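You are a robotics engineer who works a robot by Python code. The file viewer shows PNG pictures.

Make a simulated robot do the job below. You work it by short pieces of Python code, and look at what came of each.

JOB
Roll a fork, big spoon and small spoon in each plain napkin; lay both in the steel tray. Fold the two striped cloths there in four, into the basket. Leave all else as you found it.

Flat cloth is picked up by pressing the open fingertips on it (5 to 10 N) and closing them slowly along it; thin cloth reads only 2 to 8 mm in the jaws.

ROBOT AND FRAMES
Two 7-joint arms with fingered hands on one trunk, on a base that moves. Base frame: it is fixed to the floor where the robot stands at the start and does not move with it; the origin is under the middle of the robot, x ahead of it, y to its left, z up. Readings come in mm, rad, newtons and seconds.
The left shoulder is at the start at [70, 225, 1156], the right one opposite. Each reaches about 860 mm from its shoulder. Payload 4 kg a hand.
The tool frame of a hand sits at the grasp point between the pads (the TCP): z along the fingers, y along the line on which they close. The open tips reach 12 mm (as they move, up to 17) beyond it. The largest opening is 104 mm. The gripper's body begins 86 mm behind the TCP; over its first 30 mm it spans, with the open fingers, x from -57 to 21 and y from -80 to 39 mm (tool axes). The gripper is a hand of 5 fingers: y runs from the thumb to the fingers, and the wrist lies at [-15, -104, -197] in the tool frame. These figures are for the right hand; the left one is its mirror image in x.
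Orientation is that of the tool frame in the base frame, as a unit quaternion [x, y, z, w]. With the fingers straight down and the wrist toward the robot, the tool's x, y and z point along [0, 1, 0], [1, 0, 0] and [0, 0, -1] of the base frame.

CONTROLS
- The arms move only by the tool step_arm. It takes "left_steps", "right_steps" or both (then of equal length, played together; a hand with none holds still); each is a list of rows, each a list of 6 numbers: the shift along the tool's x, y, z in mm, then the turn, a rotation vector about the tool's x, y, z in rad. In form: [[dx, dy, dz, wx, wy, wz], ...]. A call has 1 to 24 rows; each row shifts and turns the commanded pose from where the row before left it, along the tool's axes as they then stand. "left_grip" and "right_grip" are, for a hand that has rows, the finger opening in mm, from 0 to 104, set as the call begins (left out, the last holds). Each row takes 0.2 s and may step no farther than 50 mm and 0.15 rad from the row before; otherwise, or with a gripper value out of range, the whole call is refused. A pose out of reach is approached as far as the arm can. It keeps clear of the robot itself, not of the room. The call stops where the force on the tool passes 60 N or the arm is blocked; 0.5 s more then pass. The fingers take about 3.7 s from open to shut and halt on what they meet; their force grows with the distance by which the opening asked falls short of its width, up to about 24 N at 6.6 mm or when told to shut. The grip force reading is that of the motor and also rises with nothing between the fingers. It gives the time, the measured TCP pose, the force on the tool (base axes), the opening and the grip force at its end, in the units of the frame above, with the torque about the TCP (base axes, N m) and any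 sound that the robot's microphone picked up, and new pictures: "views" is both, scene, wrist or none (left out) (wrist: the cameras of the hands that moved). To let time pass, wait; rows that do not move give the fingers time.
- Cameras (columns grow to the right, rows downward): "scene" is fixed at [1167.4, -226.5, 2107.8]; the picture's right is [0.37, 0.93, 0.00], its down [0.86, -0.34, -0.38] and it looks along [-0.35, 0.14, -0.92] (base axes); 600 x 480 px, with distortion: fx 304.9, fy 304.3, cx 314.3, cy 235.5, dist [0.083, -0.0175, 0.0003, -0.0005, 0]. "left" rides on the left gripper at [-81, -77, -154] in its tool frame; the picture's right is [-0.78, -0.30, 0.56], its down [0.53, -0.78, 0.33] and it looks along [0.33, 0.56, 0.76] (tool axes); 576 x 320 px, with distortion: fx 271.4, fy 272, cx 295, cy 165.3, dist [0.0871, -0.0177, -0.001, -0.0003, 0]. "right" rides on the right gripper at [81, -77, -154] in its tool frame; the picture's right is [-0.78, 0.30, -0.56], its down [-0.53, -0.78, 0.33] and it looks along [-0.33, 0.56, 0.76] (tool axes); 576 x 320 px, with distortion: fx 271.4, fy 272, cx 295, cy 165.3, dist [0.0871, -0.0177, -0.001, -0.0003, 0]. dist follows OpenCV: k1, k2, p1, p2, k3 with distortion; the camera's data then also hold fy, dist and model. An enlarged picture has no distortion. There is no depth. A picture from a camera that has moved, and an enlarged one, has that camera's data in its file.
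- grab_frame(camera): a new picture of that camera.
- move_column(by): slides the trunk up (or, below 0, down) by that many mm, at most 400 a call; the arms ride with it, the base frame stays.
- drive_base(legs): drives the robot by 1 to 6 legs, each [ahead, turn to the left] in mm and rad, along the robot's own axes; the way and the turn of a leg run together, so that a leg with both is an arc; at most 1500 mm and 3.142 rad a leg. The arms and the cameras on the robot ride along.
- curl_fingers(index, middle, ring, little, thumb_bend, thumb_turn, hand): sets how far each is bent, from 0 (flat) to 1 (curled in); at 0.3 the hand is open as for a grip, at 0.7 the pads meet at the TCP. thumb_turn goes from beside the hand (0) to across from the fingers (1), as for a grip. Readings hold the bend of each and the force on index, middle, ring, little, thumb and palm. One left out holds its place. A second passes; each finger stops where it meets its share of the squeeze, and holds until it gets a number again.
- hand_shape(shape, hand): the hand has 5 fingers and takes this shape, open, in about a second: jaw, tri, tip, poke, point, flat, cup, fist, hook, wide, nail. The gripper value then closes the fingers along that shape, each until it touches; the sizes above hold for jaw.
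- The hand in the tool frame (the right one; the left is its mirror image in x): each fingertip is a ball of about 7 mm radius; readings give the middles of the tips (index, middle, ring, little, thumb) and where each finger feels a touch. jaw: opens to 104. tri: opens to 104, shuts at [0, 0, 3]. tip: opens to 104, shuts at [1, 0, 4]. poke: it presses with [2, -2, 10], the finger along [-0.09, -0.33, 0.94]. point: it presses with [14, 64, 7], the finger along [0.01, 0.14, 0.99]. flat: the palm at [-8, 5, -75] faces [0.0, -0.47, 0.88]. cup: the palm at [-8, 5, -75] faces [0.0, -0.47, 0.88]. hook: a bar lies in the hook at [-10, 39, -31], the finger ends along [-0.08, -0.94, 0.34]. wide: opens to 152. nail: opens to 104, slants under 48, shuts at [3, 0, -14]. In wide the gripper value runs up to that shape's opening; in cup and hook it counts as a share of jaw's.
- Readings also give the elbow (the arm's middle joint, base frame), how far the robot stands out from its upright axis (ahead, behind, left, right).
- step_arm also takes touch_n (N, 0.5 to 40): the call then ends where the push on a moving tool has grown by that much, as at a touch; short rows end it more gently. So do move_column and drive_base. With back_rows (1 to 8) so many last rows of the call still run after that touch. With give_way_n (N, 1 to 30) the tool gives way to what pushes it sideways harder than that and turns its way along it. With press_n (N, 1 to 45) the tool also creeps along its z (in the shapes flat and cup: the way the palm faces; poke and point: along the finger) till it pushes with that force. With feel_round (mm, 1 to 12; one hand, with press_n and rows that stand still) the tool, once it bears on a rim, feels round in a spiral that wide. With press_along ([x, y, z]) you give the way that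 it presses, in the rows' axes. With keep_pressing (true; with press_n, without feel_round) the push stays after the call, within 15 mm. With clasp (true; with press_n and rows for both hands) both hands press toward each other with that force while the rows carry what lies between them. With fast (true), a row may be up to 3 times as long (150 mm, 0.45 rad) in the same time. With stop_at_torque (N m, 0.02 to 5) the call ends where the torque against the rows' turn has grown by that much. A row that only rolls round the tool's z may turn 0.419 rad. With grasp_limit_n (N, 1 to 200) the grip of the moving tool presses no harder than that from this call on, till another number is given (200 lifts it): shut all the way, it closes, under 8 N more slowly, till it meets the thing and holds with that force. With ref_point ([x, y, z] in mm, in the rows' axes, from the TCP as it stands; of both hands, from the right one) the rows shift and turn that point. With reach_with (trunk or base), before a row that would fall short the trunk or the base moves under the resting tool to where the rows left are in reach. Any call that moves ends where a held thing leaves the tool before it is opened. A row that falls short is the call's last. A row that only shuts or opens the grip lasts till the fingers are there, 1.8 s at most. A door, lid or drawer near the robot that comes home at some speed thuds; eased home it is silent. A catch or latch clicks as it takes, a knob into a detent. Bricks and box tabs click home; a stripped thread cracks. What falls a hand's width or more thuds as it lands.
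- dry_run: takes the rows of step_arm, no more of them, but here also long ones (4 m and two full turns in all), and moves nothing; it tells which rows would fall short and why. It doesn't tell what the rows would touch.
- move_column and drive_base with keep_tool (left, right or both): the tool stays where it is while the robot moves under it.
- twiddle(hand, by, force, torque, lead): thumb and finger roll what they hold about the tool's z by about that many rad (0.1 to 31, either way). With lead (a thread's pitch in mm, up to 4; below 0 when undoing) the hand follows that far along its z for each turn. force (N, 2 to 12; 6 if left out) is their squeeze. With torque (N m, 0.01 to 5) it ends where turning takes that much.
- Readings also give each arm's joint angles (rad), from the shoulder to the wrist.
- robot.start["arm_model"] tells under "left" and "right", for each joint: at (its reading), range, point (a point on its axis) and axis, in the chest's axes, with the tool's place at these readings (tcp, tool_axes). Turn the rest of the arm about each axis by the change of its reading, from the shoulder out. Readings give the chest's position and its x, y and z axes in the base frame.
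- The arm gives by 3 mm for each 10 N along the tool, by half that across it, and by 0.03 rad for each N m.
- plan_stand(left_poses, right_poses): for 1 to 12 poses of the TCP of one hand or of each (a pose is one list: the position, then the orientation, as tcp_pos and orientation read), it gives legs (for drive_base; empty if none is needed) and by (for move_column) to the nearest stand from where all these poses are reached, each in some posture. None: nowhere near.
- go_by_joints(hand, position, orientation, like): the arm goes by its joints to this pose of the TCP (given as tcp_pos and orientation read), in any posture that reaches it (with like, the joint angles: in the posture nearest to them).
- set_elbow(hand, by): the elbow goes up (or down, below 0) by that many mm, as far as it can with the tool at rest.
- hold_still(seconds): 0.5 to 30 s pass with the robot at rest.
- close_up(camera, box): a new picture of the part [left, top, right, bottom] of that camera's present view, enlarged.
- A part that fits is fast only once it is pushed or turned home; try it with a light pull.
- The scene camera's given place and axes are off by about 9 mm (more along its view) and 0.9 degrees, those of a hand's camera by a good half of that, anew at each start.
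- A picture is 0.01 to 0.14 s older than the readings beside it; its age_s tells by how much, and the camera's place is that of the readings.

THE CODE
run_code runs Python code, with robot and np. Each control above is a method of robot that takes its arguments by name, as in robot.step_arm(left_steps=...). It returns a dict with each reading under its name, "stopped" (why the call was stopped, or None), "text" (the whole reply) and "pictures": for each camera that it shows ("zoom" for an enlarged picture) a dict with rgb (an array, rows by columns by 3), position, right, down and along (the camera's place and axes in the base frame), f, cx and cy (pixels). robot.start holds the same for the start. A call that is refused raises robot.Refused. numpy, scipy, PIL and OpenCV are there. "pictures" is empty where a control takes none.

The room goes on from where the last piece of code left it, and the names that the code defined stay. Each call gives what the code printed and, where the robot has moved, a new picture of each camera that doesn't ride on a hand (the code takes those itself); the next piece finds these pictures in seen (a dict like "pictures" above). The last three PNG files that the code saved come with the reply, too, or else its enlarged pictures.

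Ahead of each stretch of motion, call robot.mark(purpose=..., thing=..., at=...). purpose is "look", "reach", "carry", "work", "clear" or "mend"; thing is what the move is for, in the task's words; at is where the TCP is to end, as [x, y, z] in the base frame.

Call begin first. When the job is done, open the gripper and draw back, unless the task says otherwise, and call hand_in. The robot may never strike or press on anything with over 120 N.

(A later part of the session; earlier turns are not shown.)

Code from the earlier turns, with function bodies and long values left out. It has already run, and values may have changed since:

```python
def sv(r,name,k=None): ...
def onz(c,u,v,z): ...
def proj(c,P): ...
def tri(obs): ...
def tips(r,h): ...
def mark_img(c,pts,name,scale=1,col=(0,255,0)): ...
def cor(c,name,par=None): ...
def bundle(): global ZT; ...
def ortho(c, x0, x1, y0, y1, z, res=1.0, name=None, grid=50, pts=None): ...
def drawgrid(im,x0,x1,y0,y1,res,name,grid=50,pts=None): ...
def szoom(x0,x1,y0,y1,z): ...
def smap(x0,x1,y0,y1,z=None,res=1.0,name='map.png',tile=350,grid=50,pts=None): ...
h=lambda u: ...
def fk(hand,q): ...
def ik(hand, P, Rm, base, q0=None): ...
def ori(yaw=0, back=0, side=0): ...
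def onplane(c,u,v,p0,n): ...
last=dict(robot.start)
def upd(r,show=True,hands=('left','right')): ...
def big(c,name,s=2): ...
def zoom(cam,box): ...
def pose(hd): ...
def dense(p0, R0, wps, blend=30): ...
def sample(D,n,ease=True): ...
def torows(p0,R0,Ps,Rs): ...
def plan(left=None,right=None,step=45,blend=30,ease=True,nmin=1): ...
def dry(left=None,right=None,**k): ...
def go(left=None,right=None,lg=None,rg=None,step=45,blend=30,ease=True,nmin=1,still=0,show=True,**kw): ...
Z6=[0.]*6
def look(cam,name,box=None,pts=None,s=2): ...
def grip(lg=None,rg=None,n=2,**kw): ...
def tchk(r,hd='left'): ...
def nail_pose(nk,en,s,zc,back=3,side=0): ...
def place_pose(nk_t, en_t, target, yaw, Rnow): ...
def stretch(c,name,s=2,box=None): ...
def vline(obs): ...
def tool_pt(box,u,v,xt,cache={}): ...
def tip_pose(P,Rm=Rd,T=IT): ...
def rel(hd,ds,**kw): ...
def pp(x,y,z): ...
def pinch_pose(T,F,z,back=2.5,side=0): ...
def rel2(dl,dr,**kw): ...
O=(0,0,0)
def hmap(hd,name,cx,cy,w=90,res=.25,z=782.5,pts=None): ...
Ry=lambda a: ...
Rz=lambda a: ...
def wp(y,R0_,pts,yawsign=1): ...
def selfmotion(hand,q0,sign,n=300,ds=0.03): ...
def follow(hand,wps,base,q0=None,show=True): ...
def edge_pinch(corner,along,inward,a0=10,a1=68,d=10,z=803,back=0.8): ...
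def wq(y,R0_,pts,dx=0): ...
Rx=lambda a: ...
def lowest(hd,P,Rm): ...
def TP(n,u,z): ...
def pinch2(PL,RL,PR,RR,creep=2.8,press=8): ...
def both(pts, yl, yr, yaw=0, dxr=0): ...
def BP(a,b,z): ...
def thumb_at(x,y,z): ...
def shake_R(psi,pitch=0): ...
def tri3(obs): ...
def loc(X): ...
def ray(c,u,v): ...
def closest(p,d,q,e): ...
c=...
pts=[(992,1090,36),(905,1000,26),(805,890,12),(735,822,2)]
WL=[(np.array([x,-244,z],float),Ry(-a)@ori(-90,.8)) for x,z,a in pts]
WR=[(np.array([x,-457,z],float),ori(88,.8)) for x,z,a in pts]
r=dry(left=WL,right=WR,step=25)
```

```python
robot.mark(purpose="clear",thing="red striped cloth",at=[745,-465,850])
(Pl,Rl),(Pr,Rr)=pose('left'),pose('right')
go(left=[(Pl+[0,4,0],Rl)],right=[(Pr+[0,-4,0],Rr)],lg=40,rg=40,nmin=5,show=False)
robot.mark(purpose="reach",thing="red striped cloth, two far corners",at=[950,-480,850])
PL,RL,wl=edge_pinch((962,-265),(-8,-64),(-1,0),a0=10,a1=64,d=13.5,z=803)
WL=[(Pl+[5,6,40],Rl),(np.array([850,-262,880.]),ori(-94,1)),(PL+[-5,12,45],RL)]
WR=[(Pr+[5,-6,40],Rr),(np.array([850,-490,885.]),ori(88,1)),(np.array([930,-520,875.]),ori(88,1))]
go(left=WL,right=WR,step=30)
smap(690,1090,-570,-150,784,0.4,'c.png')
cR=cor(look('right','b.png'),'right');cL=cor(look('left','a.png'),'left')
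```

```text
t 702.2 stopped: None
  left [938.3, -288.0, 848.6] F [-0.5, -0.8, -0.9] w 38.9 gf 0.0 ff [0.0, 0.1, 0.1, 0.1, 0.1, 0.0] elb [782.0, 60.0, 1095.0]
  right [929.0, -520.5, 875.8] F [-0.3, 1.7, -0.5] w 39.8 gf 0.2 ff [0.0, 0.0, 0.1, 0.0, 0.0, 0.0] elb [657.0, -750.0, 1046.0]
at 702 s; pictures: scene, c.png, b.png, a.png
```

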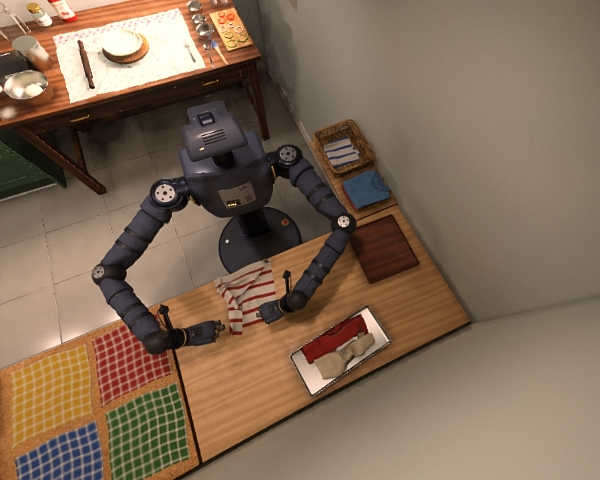

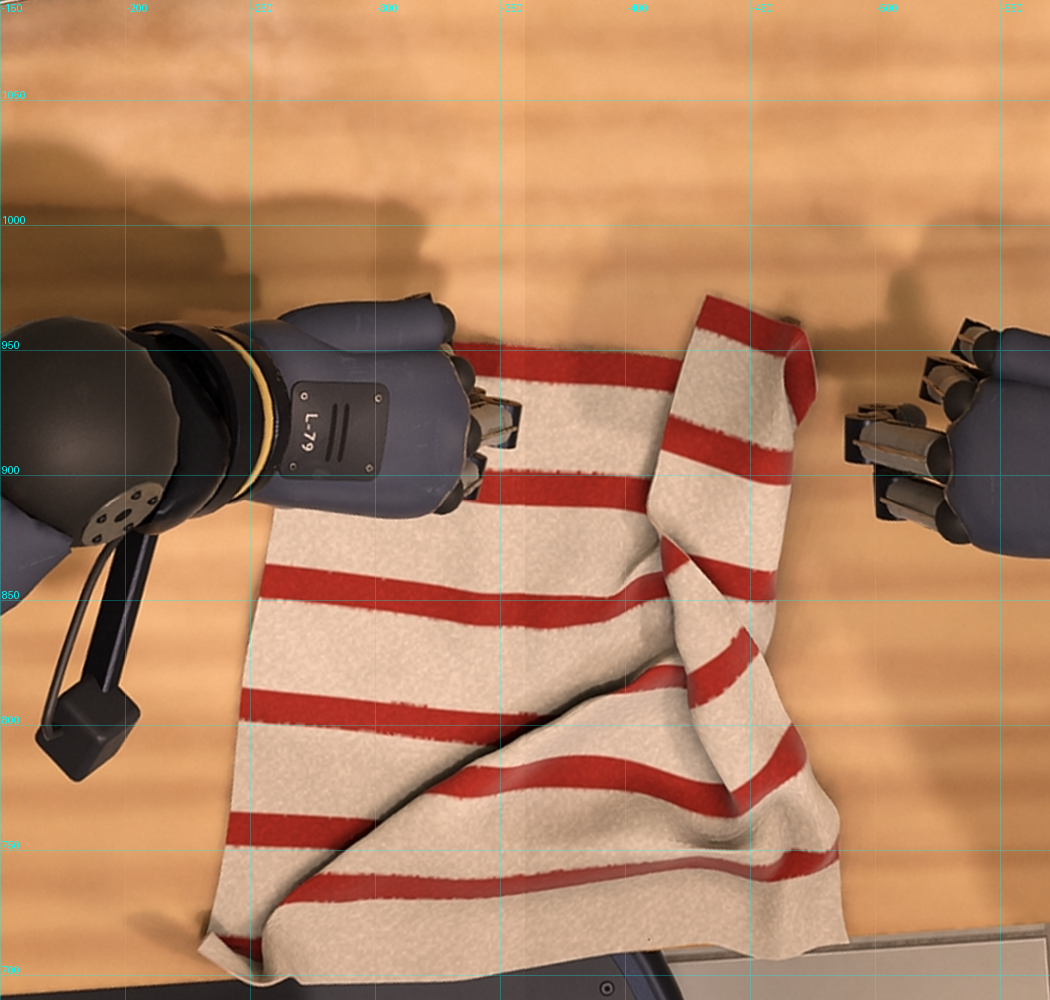

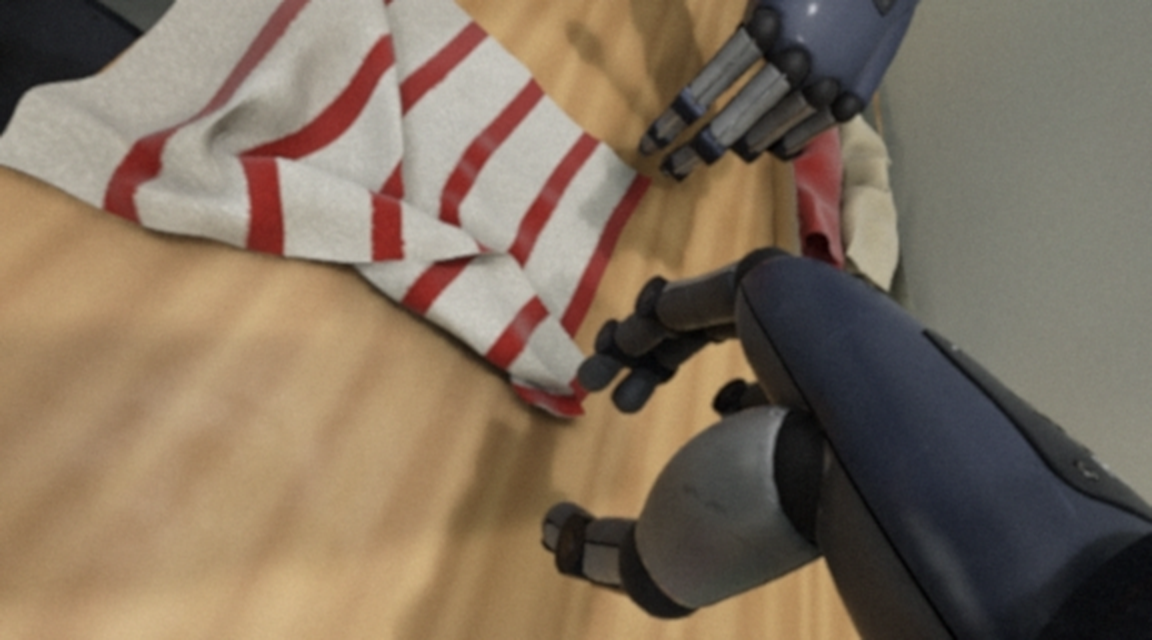

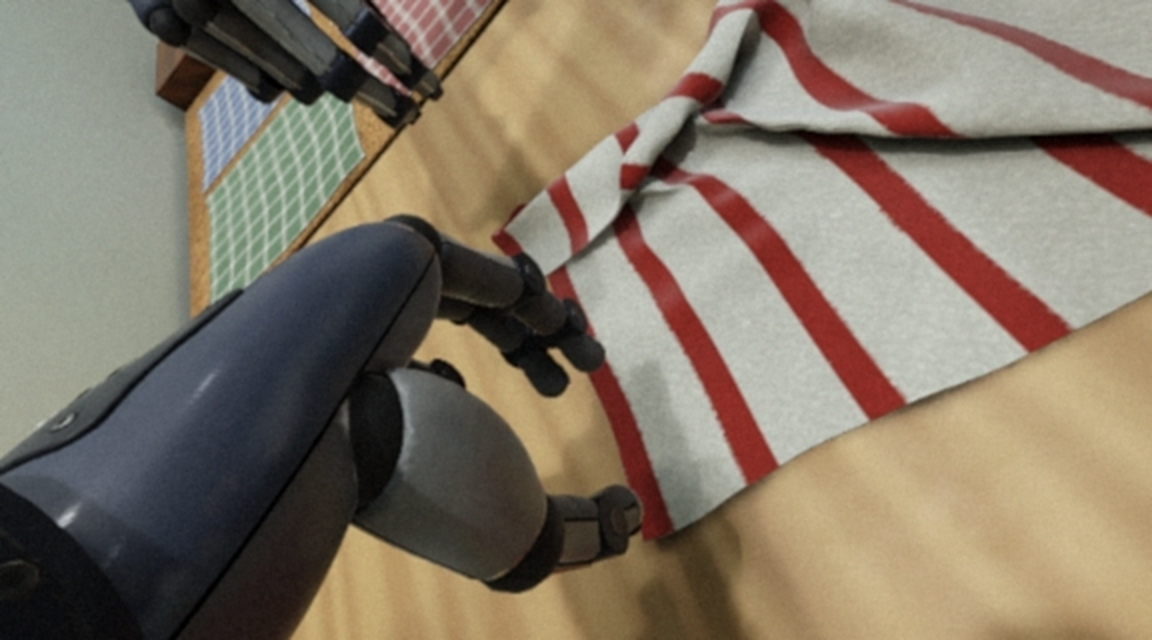

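```python
print(last['right_fingertips'])
th=np.array(last['right_fingertips'][4],float);Rt=ori(90,12)
robot.mark(purpose="work",thing="red striped cloth, turn the right corner back out",at=[float(v) for v in thumb_at(950,-552,790)])
go(left=[(PL+[0,0,8],RL),(PL+[0,0,-5],RL)],right=[(thumb_at(955,-460,830),Rt),(thumb_at(961,-439,812),Rt),(thumb_at(961,-439,798),Rt)],step=20,blend=8,show=False)
rel('left',[(0,0,-3.5),O,O],press_n=5,keep_pressing=True)
rel('right',[(0,0,-5),(0,0,-2),O,O],press_n=2.5)
print(tips(last,'right')[[0,1,4]].round(1),tips(last,'left')[[0,1,4]].round(1))
hmap('right','a.png',940,-440,w=60,res=.2,z=785)
hmap('left','b.png',940,-300,w=60,res=.2,z=783)
```

```text
[[8.4, 26.9, 4.6], [-9.0, 26.4, 3.6], [-25.1, -7.7, -56.1], [-36.0, -8.4, -62.1], [-0.6, -28.5, 2.7]]
t 705.6 stopped: None
  left [944.7, -300.5, 793.2] F [0.0, -1.1, 4.4] w 39.6 gf 0.1 ff [0.1, 0.1, 0.0, 0.1, 0.0, 0.0] elb [785.0, 39.0, 1063.0]
t 706.9 stopped: None
  right [961.9, -410.9, 798.3] F [-0.5, -0.6, 3.2] w 40.9 gf 0.1 ff [0.0, 0.0, 0.1, 0.0, 0.1, 0.0] elb [697.0, -690.0, 988.0]
[[ 953.7 -383.6  799.3]
 [ 971.1 -384.4  800.3]
 [ 961.8 -436.6  790.1]] [[ 932.5 -326.4  789.3]
 [ 950.1 -328.4  790.3]
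 [ 947.8 -272.9  789.9]]
at 707 s; pictures: scene, a.png, b.png
```

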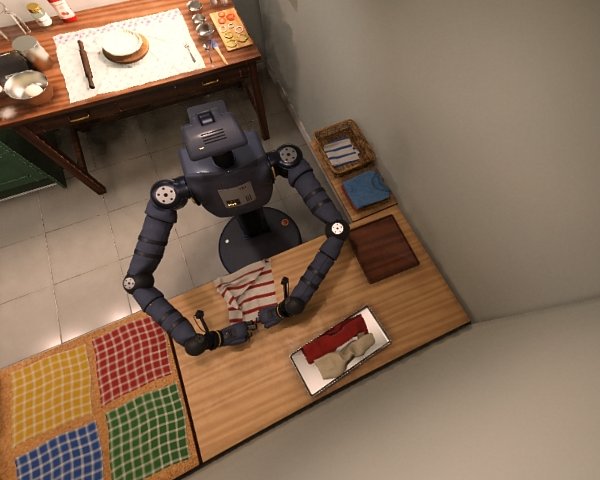

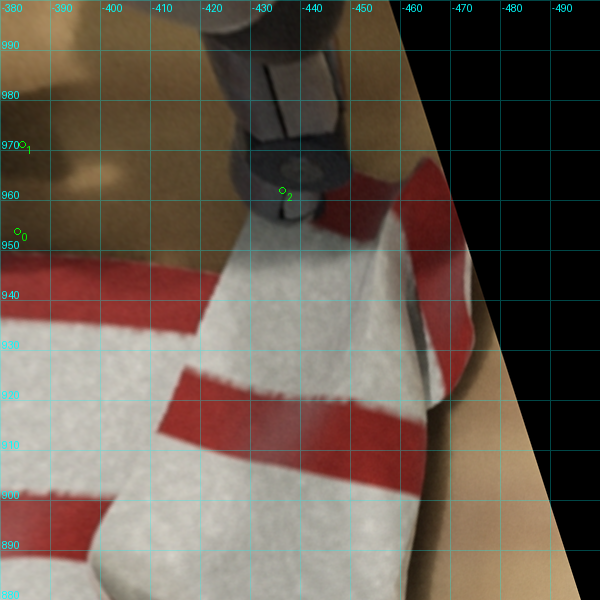

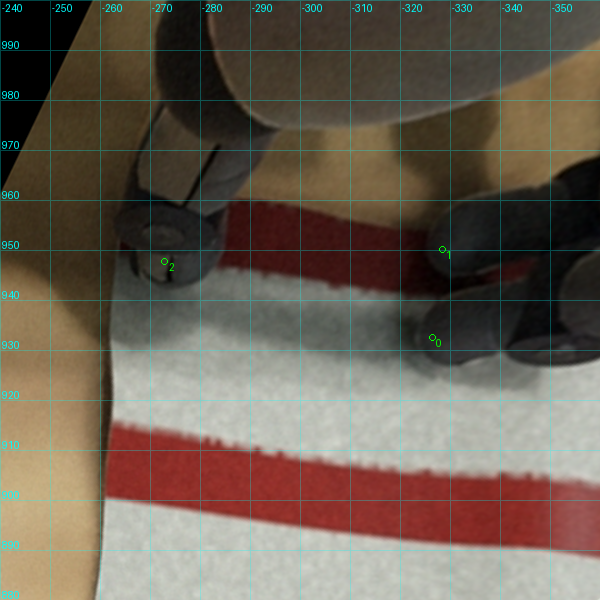

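```python
rel('right',[(2,-6,0),(3,-9,0),(2,-10,0),(1,-10,0),(0,-10,0),(-1,-10,0),(-1,-10,0),(-2,-10,0),(-2,-10,0),(-2,-9,0),(-2,-6,0)],press_n=2.5)
hmap('right','a.png',930,-510,w=80,res=.2,z=785)
look('left','b.png')
smap(690,1090,-600,-180,784,0.4,'c.png')
```

```text
t 709.7 stopped: None
  right [961.1, -507.8, 799.3] F [1.1, 3.9, 9.4] w 39.6 gf 0.1 ff [0.0, 0.1, 0.1, 0.1, 0.1, 0.1] elb [672.0, -719.0, 994.0]
at 710 s; pictures: scene, a.png, b.png, c.png
```

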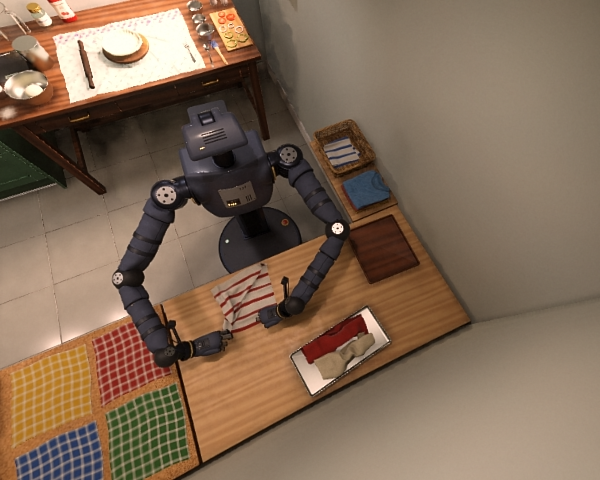

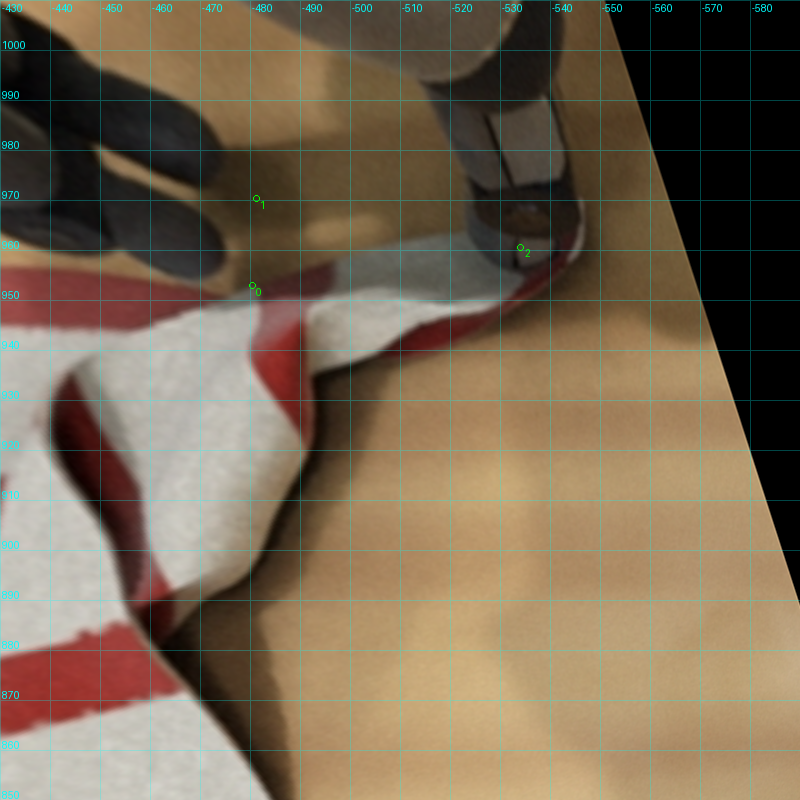

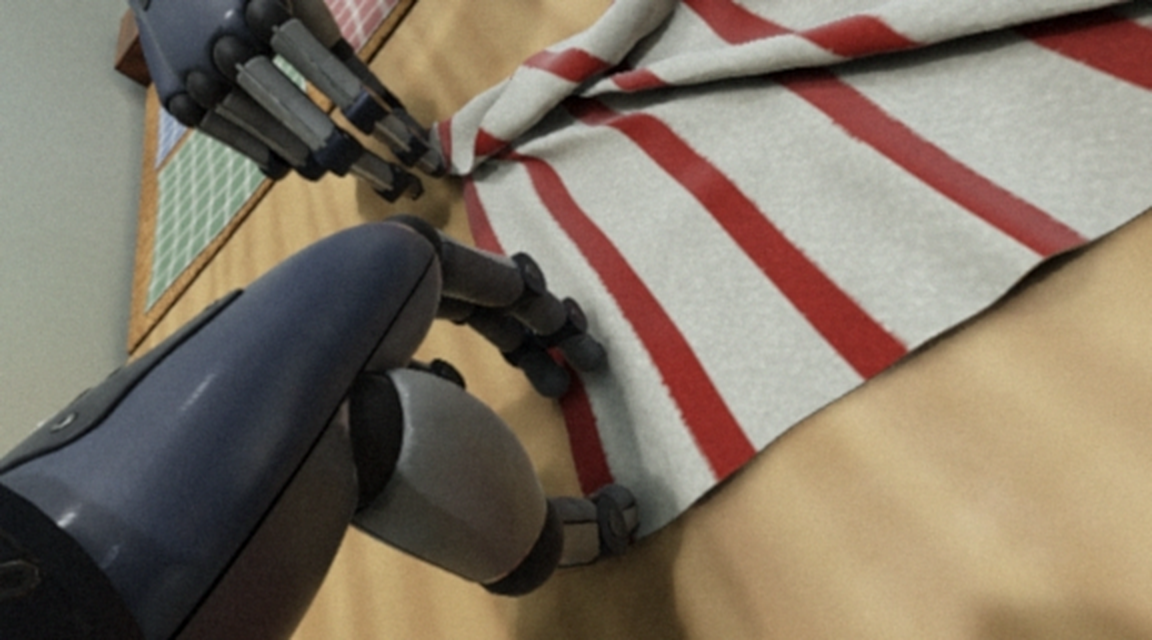

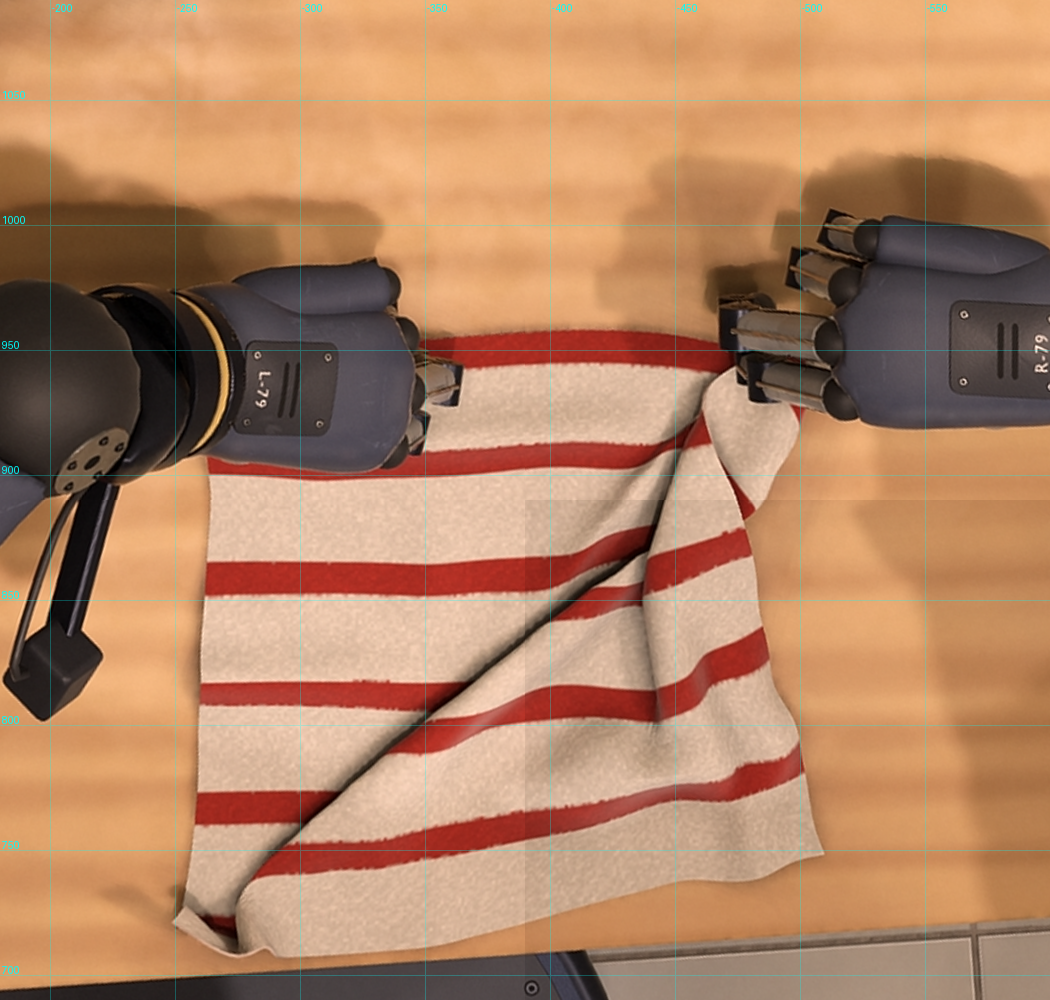

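```python
rel('right',[(-1,-3,4),(-2,-3,12),(0,0,18),(0,0,15)])
hmap('right','a.png',920,-500,w=80,res=.2,z=785)
look('right','b.png')
smap(690,1090,-600,-180,784,0.4,'c.png')
```

```text
t 711.2 stopped: None
  right [957.8, -516.5, 841.5] F [0.1, -1.0, -0.8] w 40.3 gf 0.0 ff [0.1, 0.0, 0.0, 0.0, 0.0, 0.0] elb [668.0, -729.0, 1009.0]
at 711 s; pictures: scene, a.png, b.png, c.png
```

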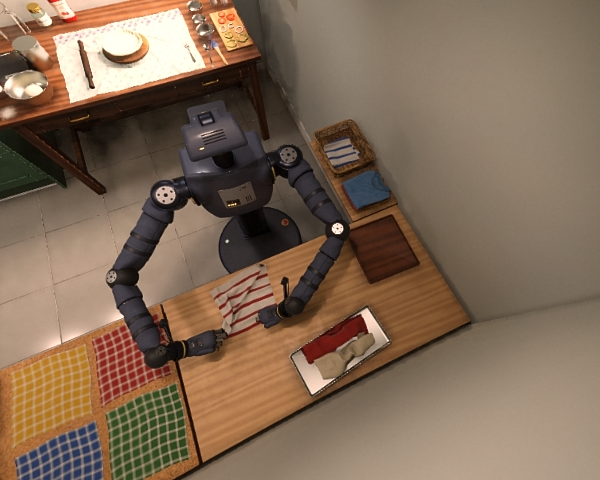

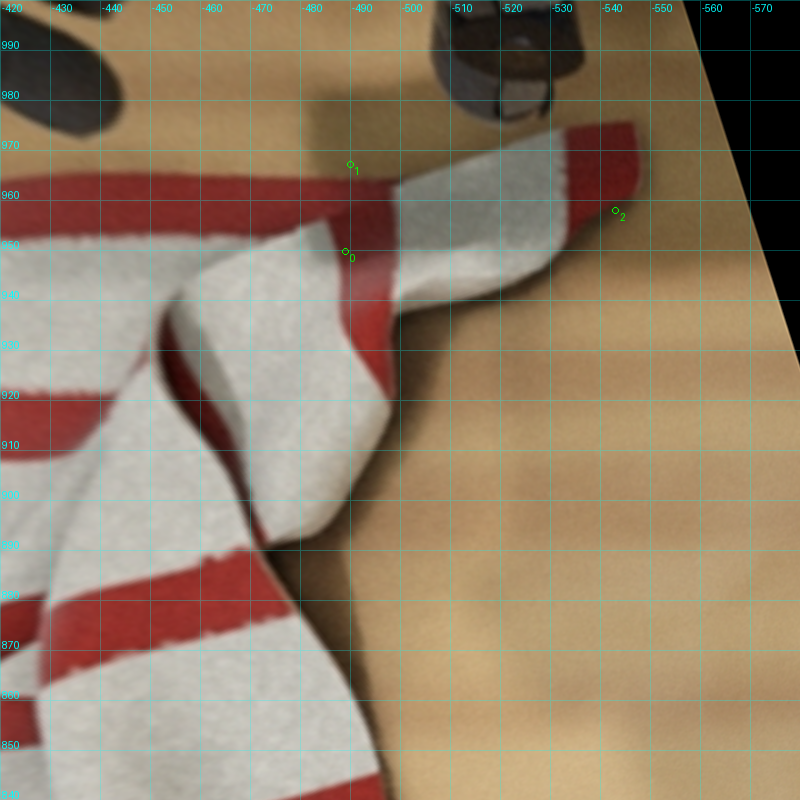

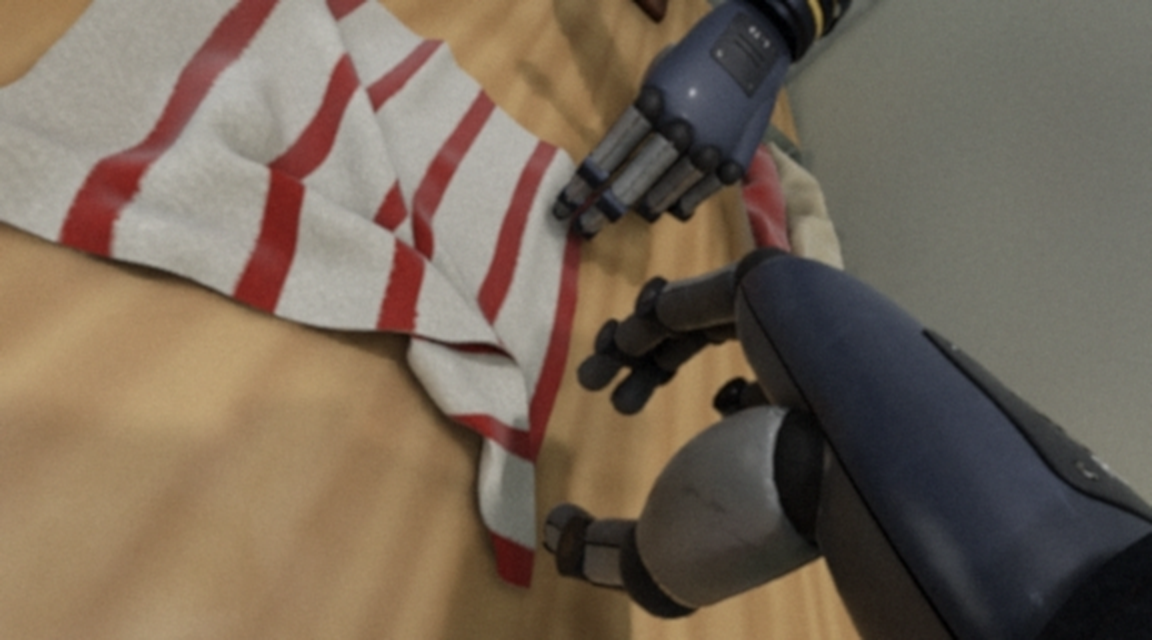

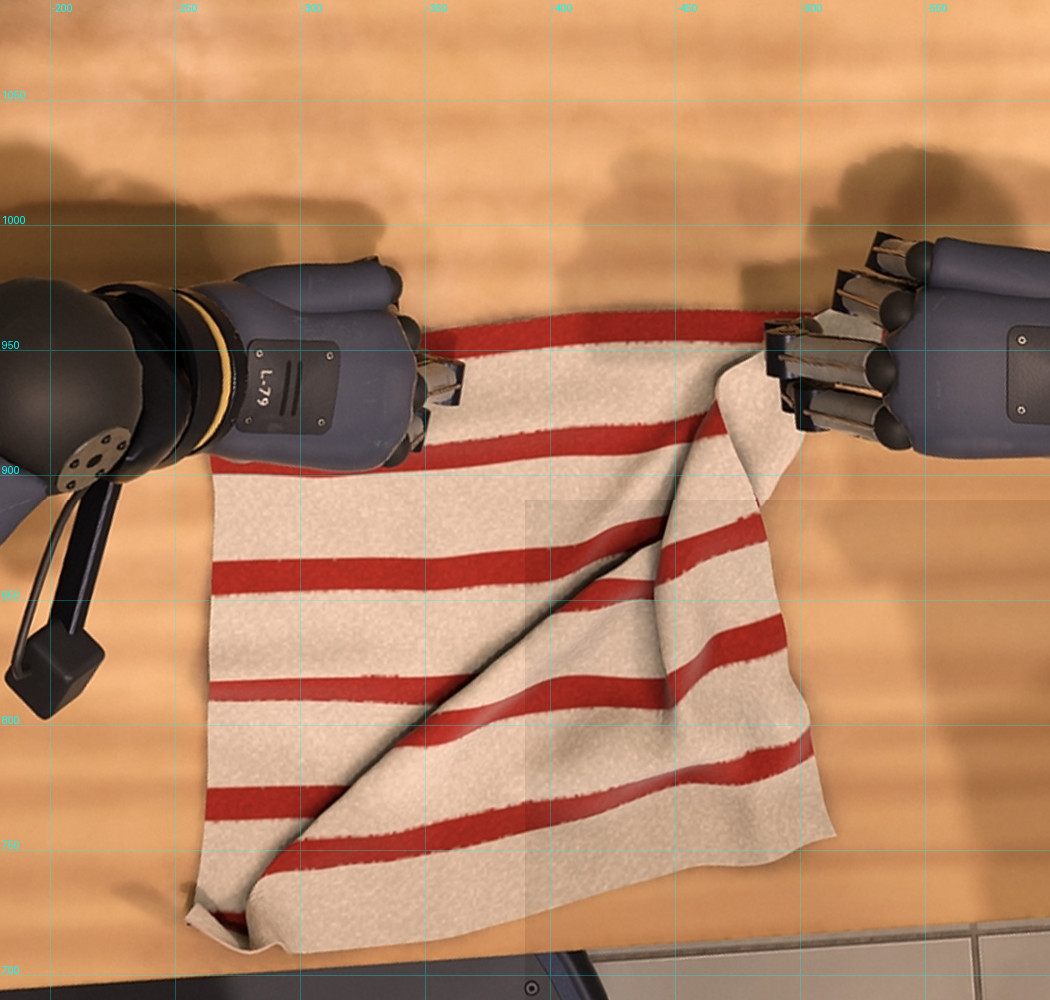

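```python
ft=np.array(last['right_fingertips'][:2],float).mean(0);Rf=ori(90,-18)
def fing_at(x,y,z): return np.array([x,y,z],float)-Rf@ft
robot.mark(purpose="work",thing="red striped cloth, sweep the right corner open",at=[float(v) for v in fing_at(925,-560,795)])
WR=[(fing_at(940,-445,825),Rf),(fing_at(934,-430,805),Rf),(fing_at(934,-434,792),Rf),(fing_at(932,-470,791.5),Rf),(fing_at(925,-545,792),Rf),(fing_at(922,-565,800),Rf),(fing_at(925,-572,825),Rf)]
r=dry(right=WR,step=12,blend=6)
go(right=WR,step=12,blend=6)
look('right','b.png');look('left','a.png')
smap(690,1090,-600,-180,784,0.4,'c.png')
```

```text
34 rows; every row is in reach
right fingertips at the last pose, as now bent (base frame): [[917.0, -572.0, 825.0], [934.0, -572.0, 825.0], [950.0, -586.0, 891.0], [961.0, -584.0, 898.0], [926.0, -624.0, 843.0]]
t 719.0 stopped: None
  right [924.9, -596.1, 837.4] F [0.3, 0.7, -1.1] w 40.0 gf 0.0 ff [0.1, 0.0, 0.1, 0.0, 0.0, 0.0] elb [653.0, -754.0, 1049.0]
at 719 s; pictures: scene, b.png, a.png, c.png
```

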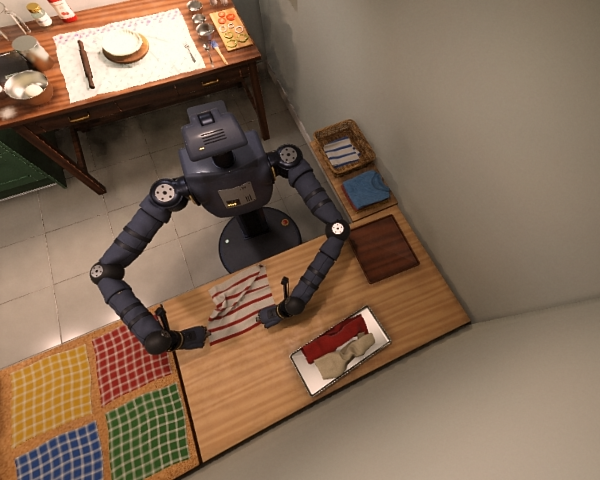

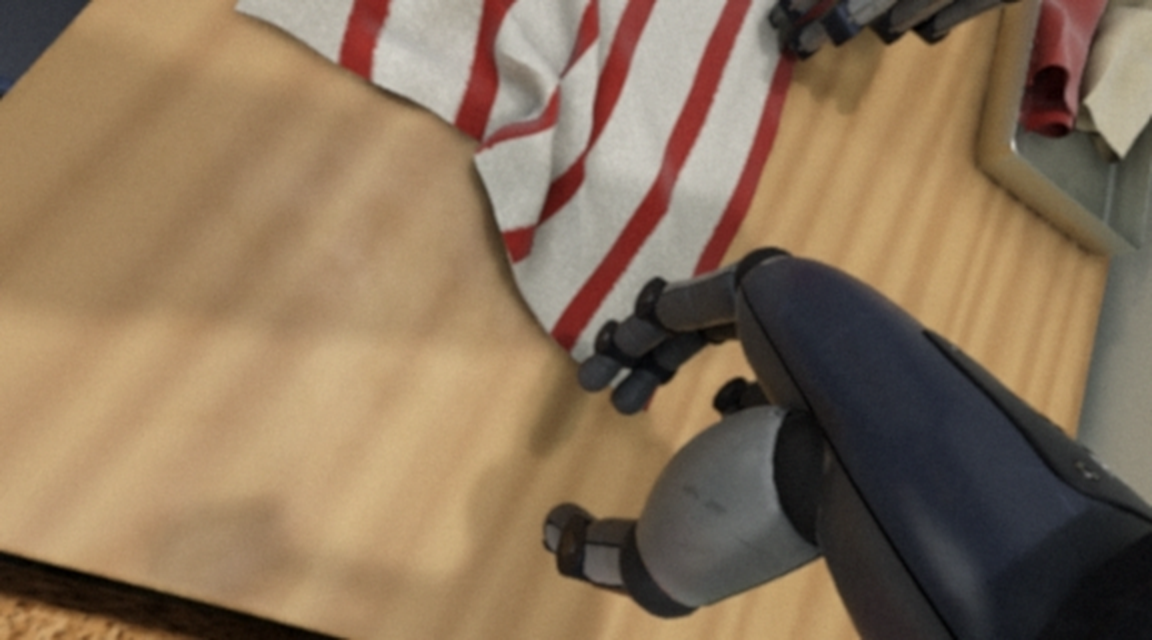

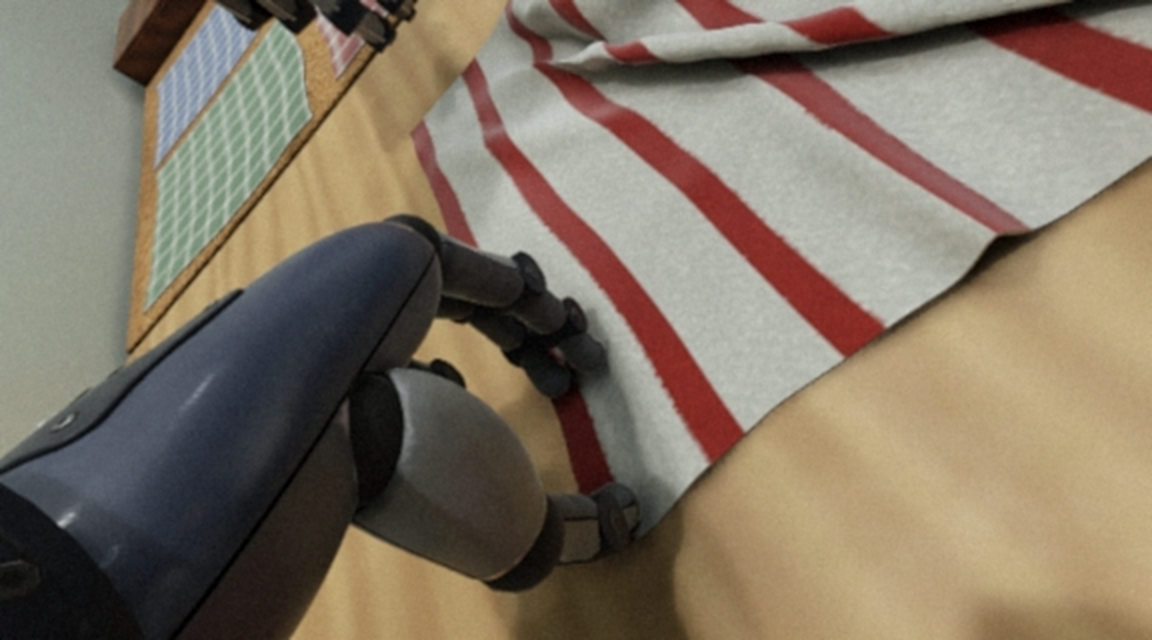

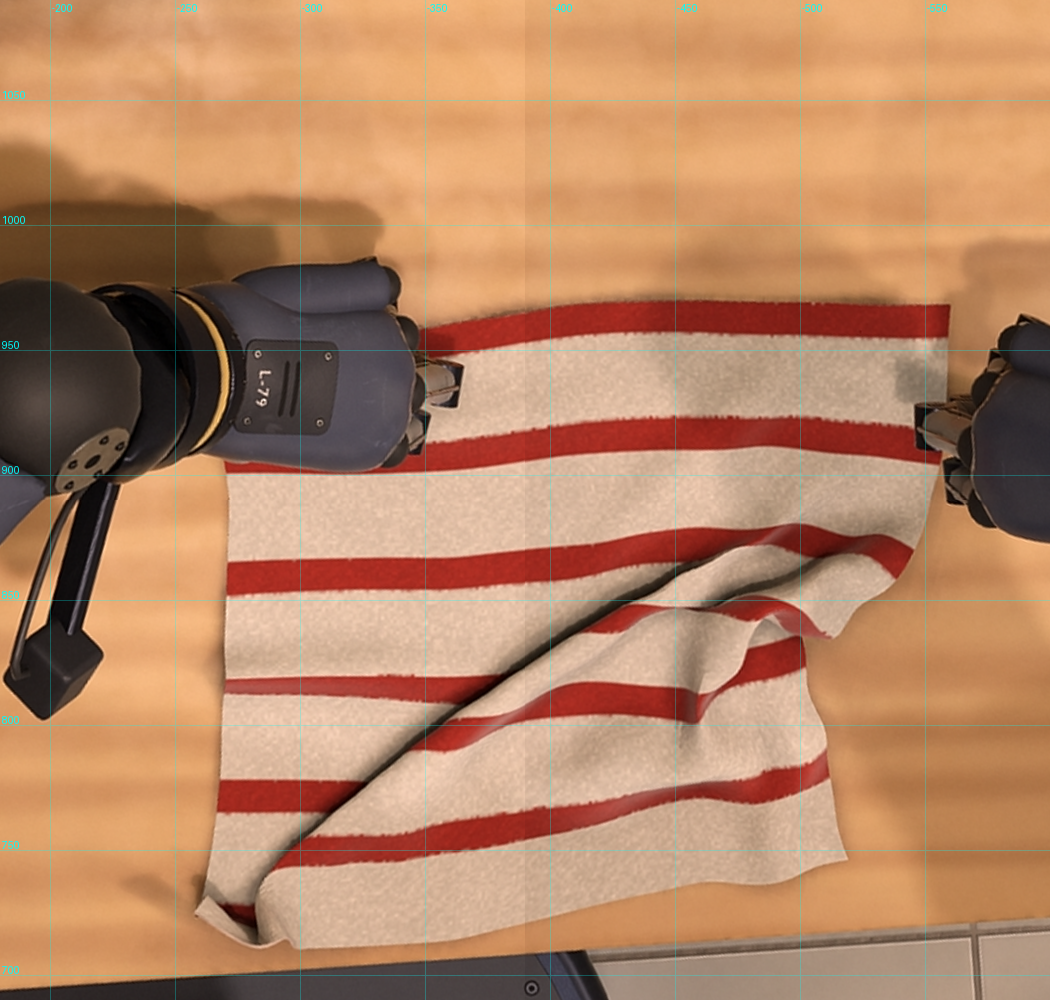

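```python
PR,RR,wr=edge_pinch((968,-560),(2,64),(-1,0),a0=8,a1=61,d=13.5,z=803,back=1.4)
robot.mark(purpose="reach",thing="red striped cloth, far right corner",at=[float(PR[0]),float(PR[1]),793])
go(right=[(PR+[-6,-18,28],ori(89,-3)),(PR+[0,0,10],RR),(PR,RR)],step=18,blend=10)
hmap('right','a.png',950,-525,w=60,res=.2)
hmap('left','b.png',940,-300,w=60,res=.2)
print(last['left_force'])
```

```text
t 721.2 stopped: None
  right [955.2, -525.0, 802.5] F [0.4, 0.9, -0.5] w 40.0 gf 0.1 ff [0.0, 0.0, 0.0, 0.0, 0.0, 0.0] elb [673.0, -727.0, 1014.0]
[-1.0, -0.2, 4.8]
at 721 s; pictures: scene, a.png, b.png
```

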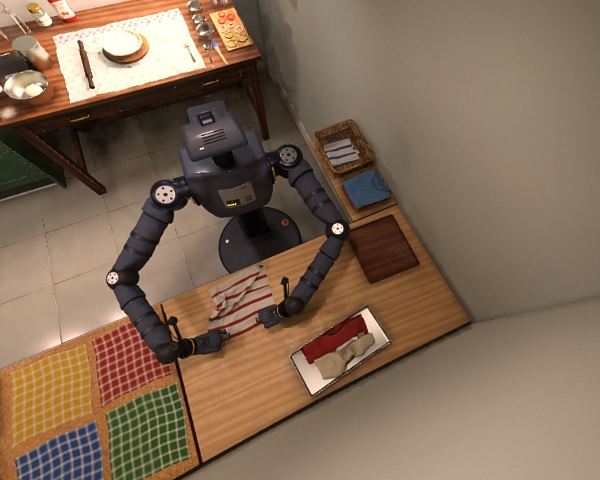

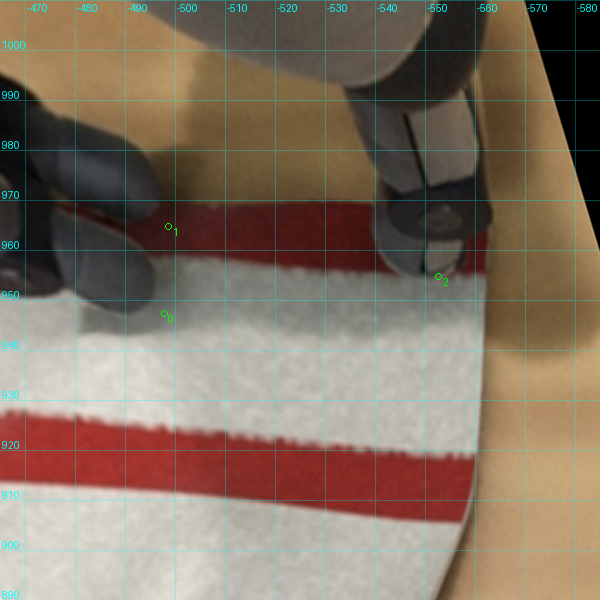

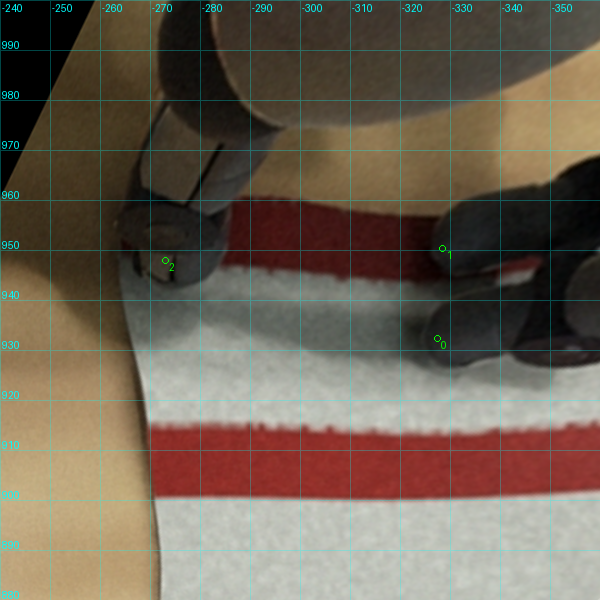

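```python
rel('right',[(0,0,-5),(0,0,-3.5),O,O,O],press_n=8,grasp_limit_n=10)
rel2([O,O,O],[O,O,O],press_n=8,grasp_limit_n=10)
print(tips(last,'left')[[0,1,4]].round(1),tips(last,'right')[[0,1,4]].round(1))
rows=[[0,2.8,0,0,0,0]]*6+[Z6]*4
upd(robot.step_arm(left_steps=rows,right_steps=rows,left_grip=0,right_grip=0,press_n=8),True,('left','right'))
print(last['left_fingertips'],last['right_fingertips'])
robot.mark(purpose="work",thing="red striped cloth, first fold",at=[990,-480,1110])
rel2([(0,0,8),(1,0,10),(1,0,10)],[(0,0,8),(0,0,10),(0,0,10)])
look('left','a.png');look('right','b.png')
```

```text
t 722.7 stopped: None
  right [954.9, -524.9, 792.8] F [-0.9, -1.2, 8.1] w 40.7 gf 0.1 ff [0.0, 0.0, 0.0, 0.0, 0.0, 0.0] elb [673.0, -725.0, 1009.0]
t 723.8 stopped: None
  left [944.2, -300.8, 793.1] F [0.4, 0.5, 9.5] w 39.6 gf 0.0 ff [0.1, 0.0, 0.0, 0.0, 0.0, 0.1] elb [785.0, 39.0, 1062.0]
  right [954.6, -525.1, 792.6] F [-0.6, -1.4, 6.6] w 41.4 gf 0.1 ff [0.1, 0.0, 0.0, 0.0, 0.1, 0.0] elb [673.0, -725.0, 1009.0]
[[ 931.7 -327.4  789.1]
 [ 949.7 -328.4  790.2]
 [ 947.4 -272.9  790. ]] [[ 946.8 -498.   788.4]
 [ 964.2 -498.9  789.4]
 [ 954.3 -553.3  790.1]]
t 726.4 stopped: None
  left [941.8, -316.7, 792.9] F [-0.8, 1.1, 7.7] w 0.0 gf 10.2 ff [0.0, 0.0, 0.0, 0.1, 0.2, 0.0] elb [787.0, 27.0, 1060.0]
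  right [955.8, -507.7, 793.3] F [0.1, -3.0, 7.6] w 0.0 gf 10.0 ff [0.1, 0.0, 0.0, 0.1, 0.1, 0.1] elb [677.0, -720.0, 1007.0]
[[-8.7, 2.6, 3.6], [9.3, 3.3, 3.9], [25.2, -7.6, -59.0], [36.3, -8.0, -65.5], [0.6, -9.9, 2.7]] [[8.4, -1.5, 2.7], [-9.7, 0.0, 3.7], [-24.2, -6.9, -58.5], [-36.2, -8.0, -64.6], [-0.1, -13.4, 3.2]]
t 727.5 stopped: None
  left [944.2, -317.3, 816.7] F [-0.3, -0.2, -0.3] w 0.0 gf 10.0 ff [0.0, 0.0, 0.0, 0.0, 0.0, 0.1] elb [788.0, 30.0, 1072.0]
  right [955.7, -508.3, 815.3] F [-0.5, 0.0, -2.3] w 0.0 gf 10.0 ff [0.1, 0.0, 0.0, 0.1, 0.1, 0.0] elb [677.0, -724.0, 1015.0]
at 728 s; pictures: scene, a.png, b.png
```

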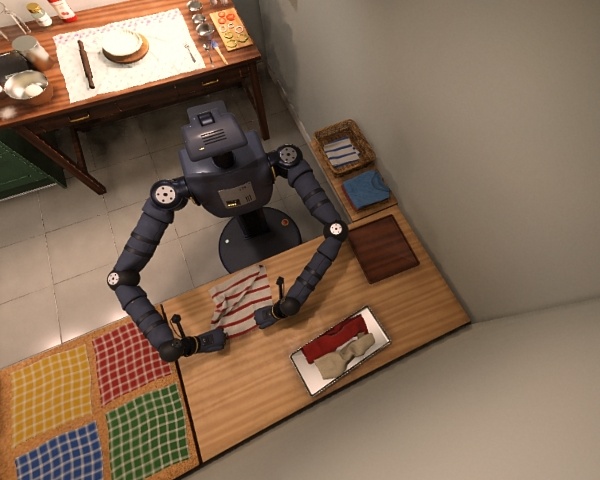

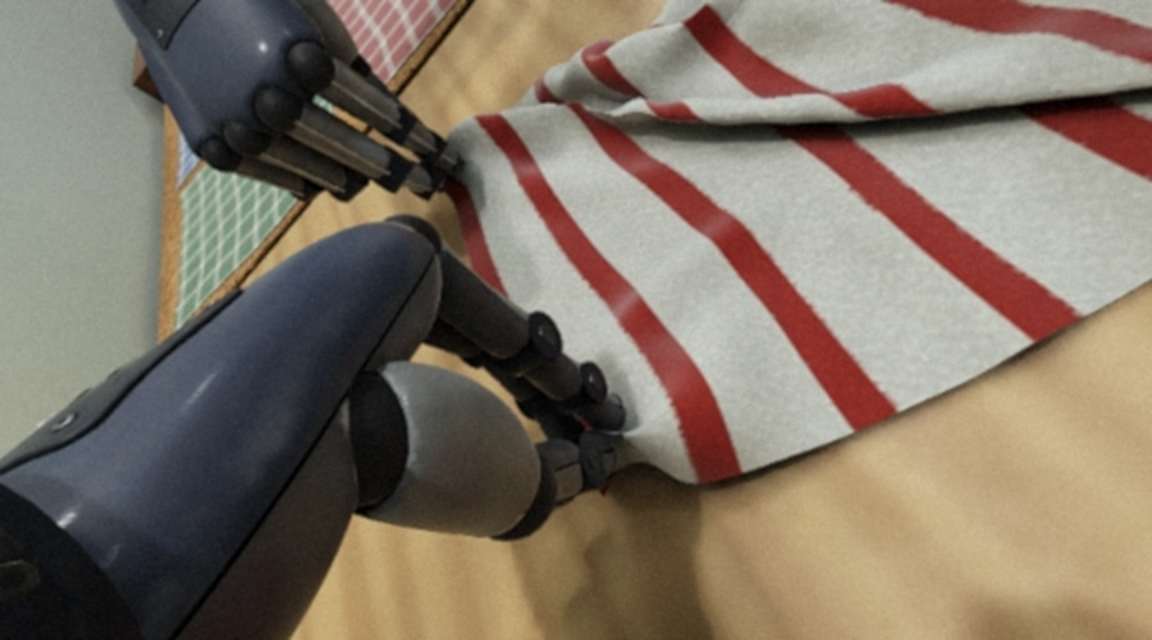

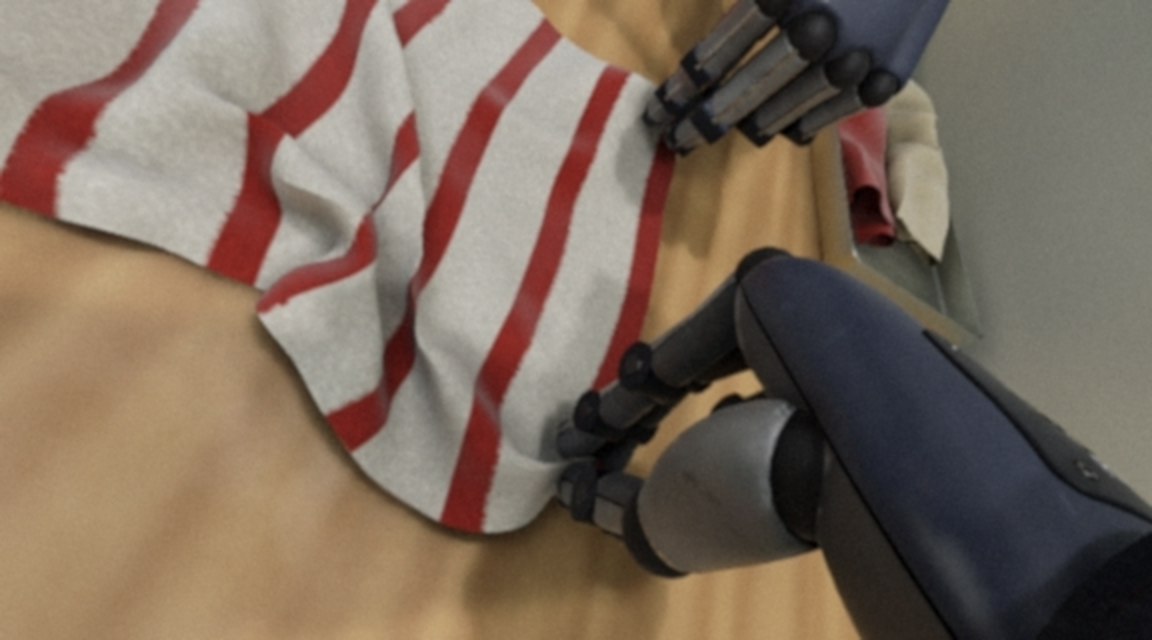

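```python
def both2(pts,yc,w=193,dxr=0):
    ycs=yc if hasattr(yc,'__len__') else [yc]*len(pts)
    return ([(np.array([x,y+w/2,z],float),Ry(-a)@ori(-90,0.8)) for (x,z,a),y in zip(pts,ycs)],[(np.array([x+dxr,y-w/2,z],float),Ry(-a)@ori(92,0.8)) for (x,z,a),y in zip(pts,ycs)])
WL,WR=both2([(955,900,12),(970,1000,28),(990,1112,42)],[-405,-385,-365])
r=dry(left=WL,right=WR,step=28)
if 'every row' in r['text']:
    go(left=WL,right=WR,step=28,still=2)
    look('left','a.png');look('right','b.png')
    c=szoom(860,1100,-560,-170,950);big(c,'c.png',2)
```

```text
13 rows; every row is in reach
left fingertips at the last pose, as now bent (base frame): [[988.0, -270.0, 1103.0], [1000.0, -271.0, 1114.0], [966.0, -262.0, 1176.0], [972.0, -260.0, 1188.0], [994.0, -259.0, 1110.0]]
right fingertips at the last pose, as now bent (base frame): [[986.0, -463.0, 1105.0], [998.0, -463.0, 1115.0], [965.0, -467.0, 1177.0], [970.0, -467.0, 1189.0], [992.0, -475.0, 1110.0]]
t 731.1 stopped: None
  left [990.9, -267.3, 1111.2] F [0.9, -4.1, -1.8] w 0.0 gf 10.0 ff [0.0, 0.0, 0.0, 0.0, 0.1, 0.0] elb [729.0, 115.0, 1241.0]
  right [989.7, -462.3, 1112.1] F [-0.7, 3.2, -1.7] w 0.0 gf 10.0 ff [0.0, 0.0, 0.0, 0.1, 0.1, 0.0] elb [677.0, -743.0, 1102.0]
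at 733 s; pictures: scene, a.png, b.png, c.png
```

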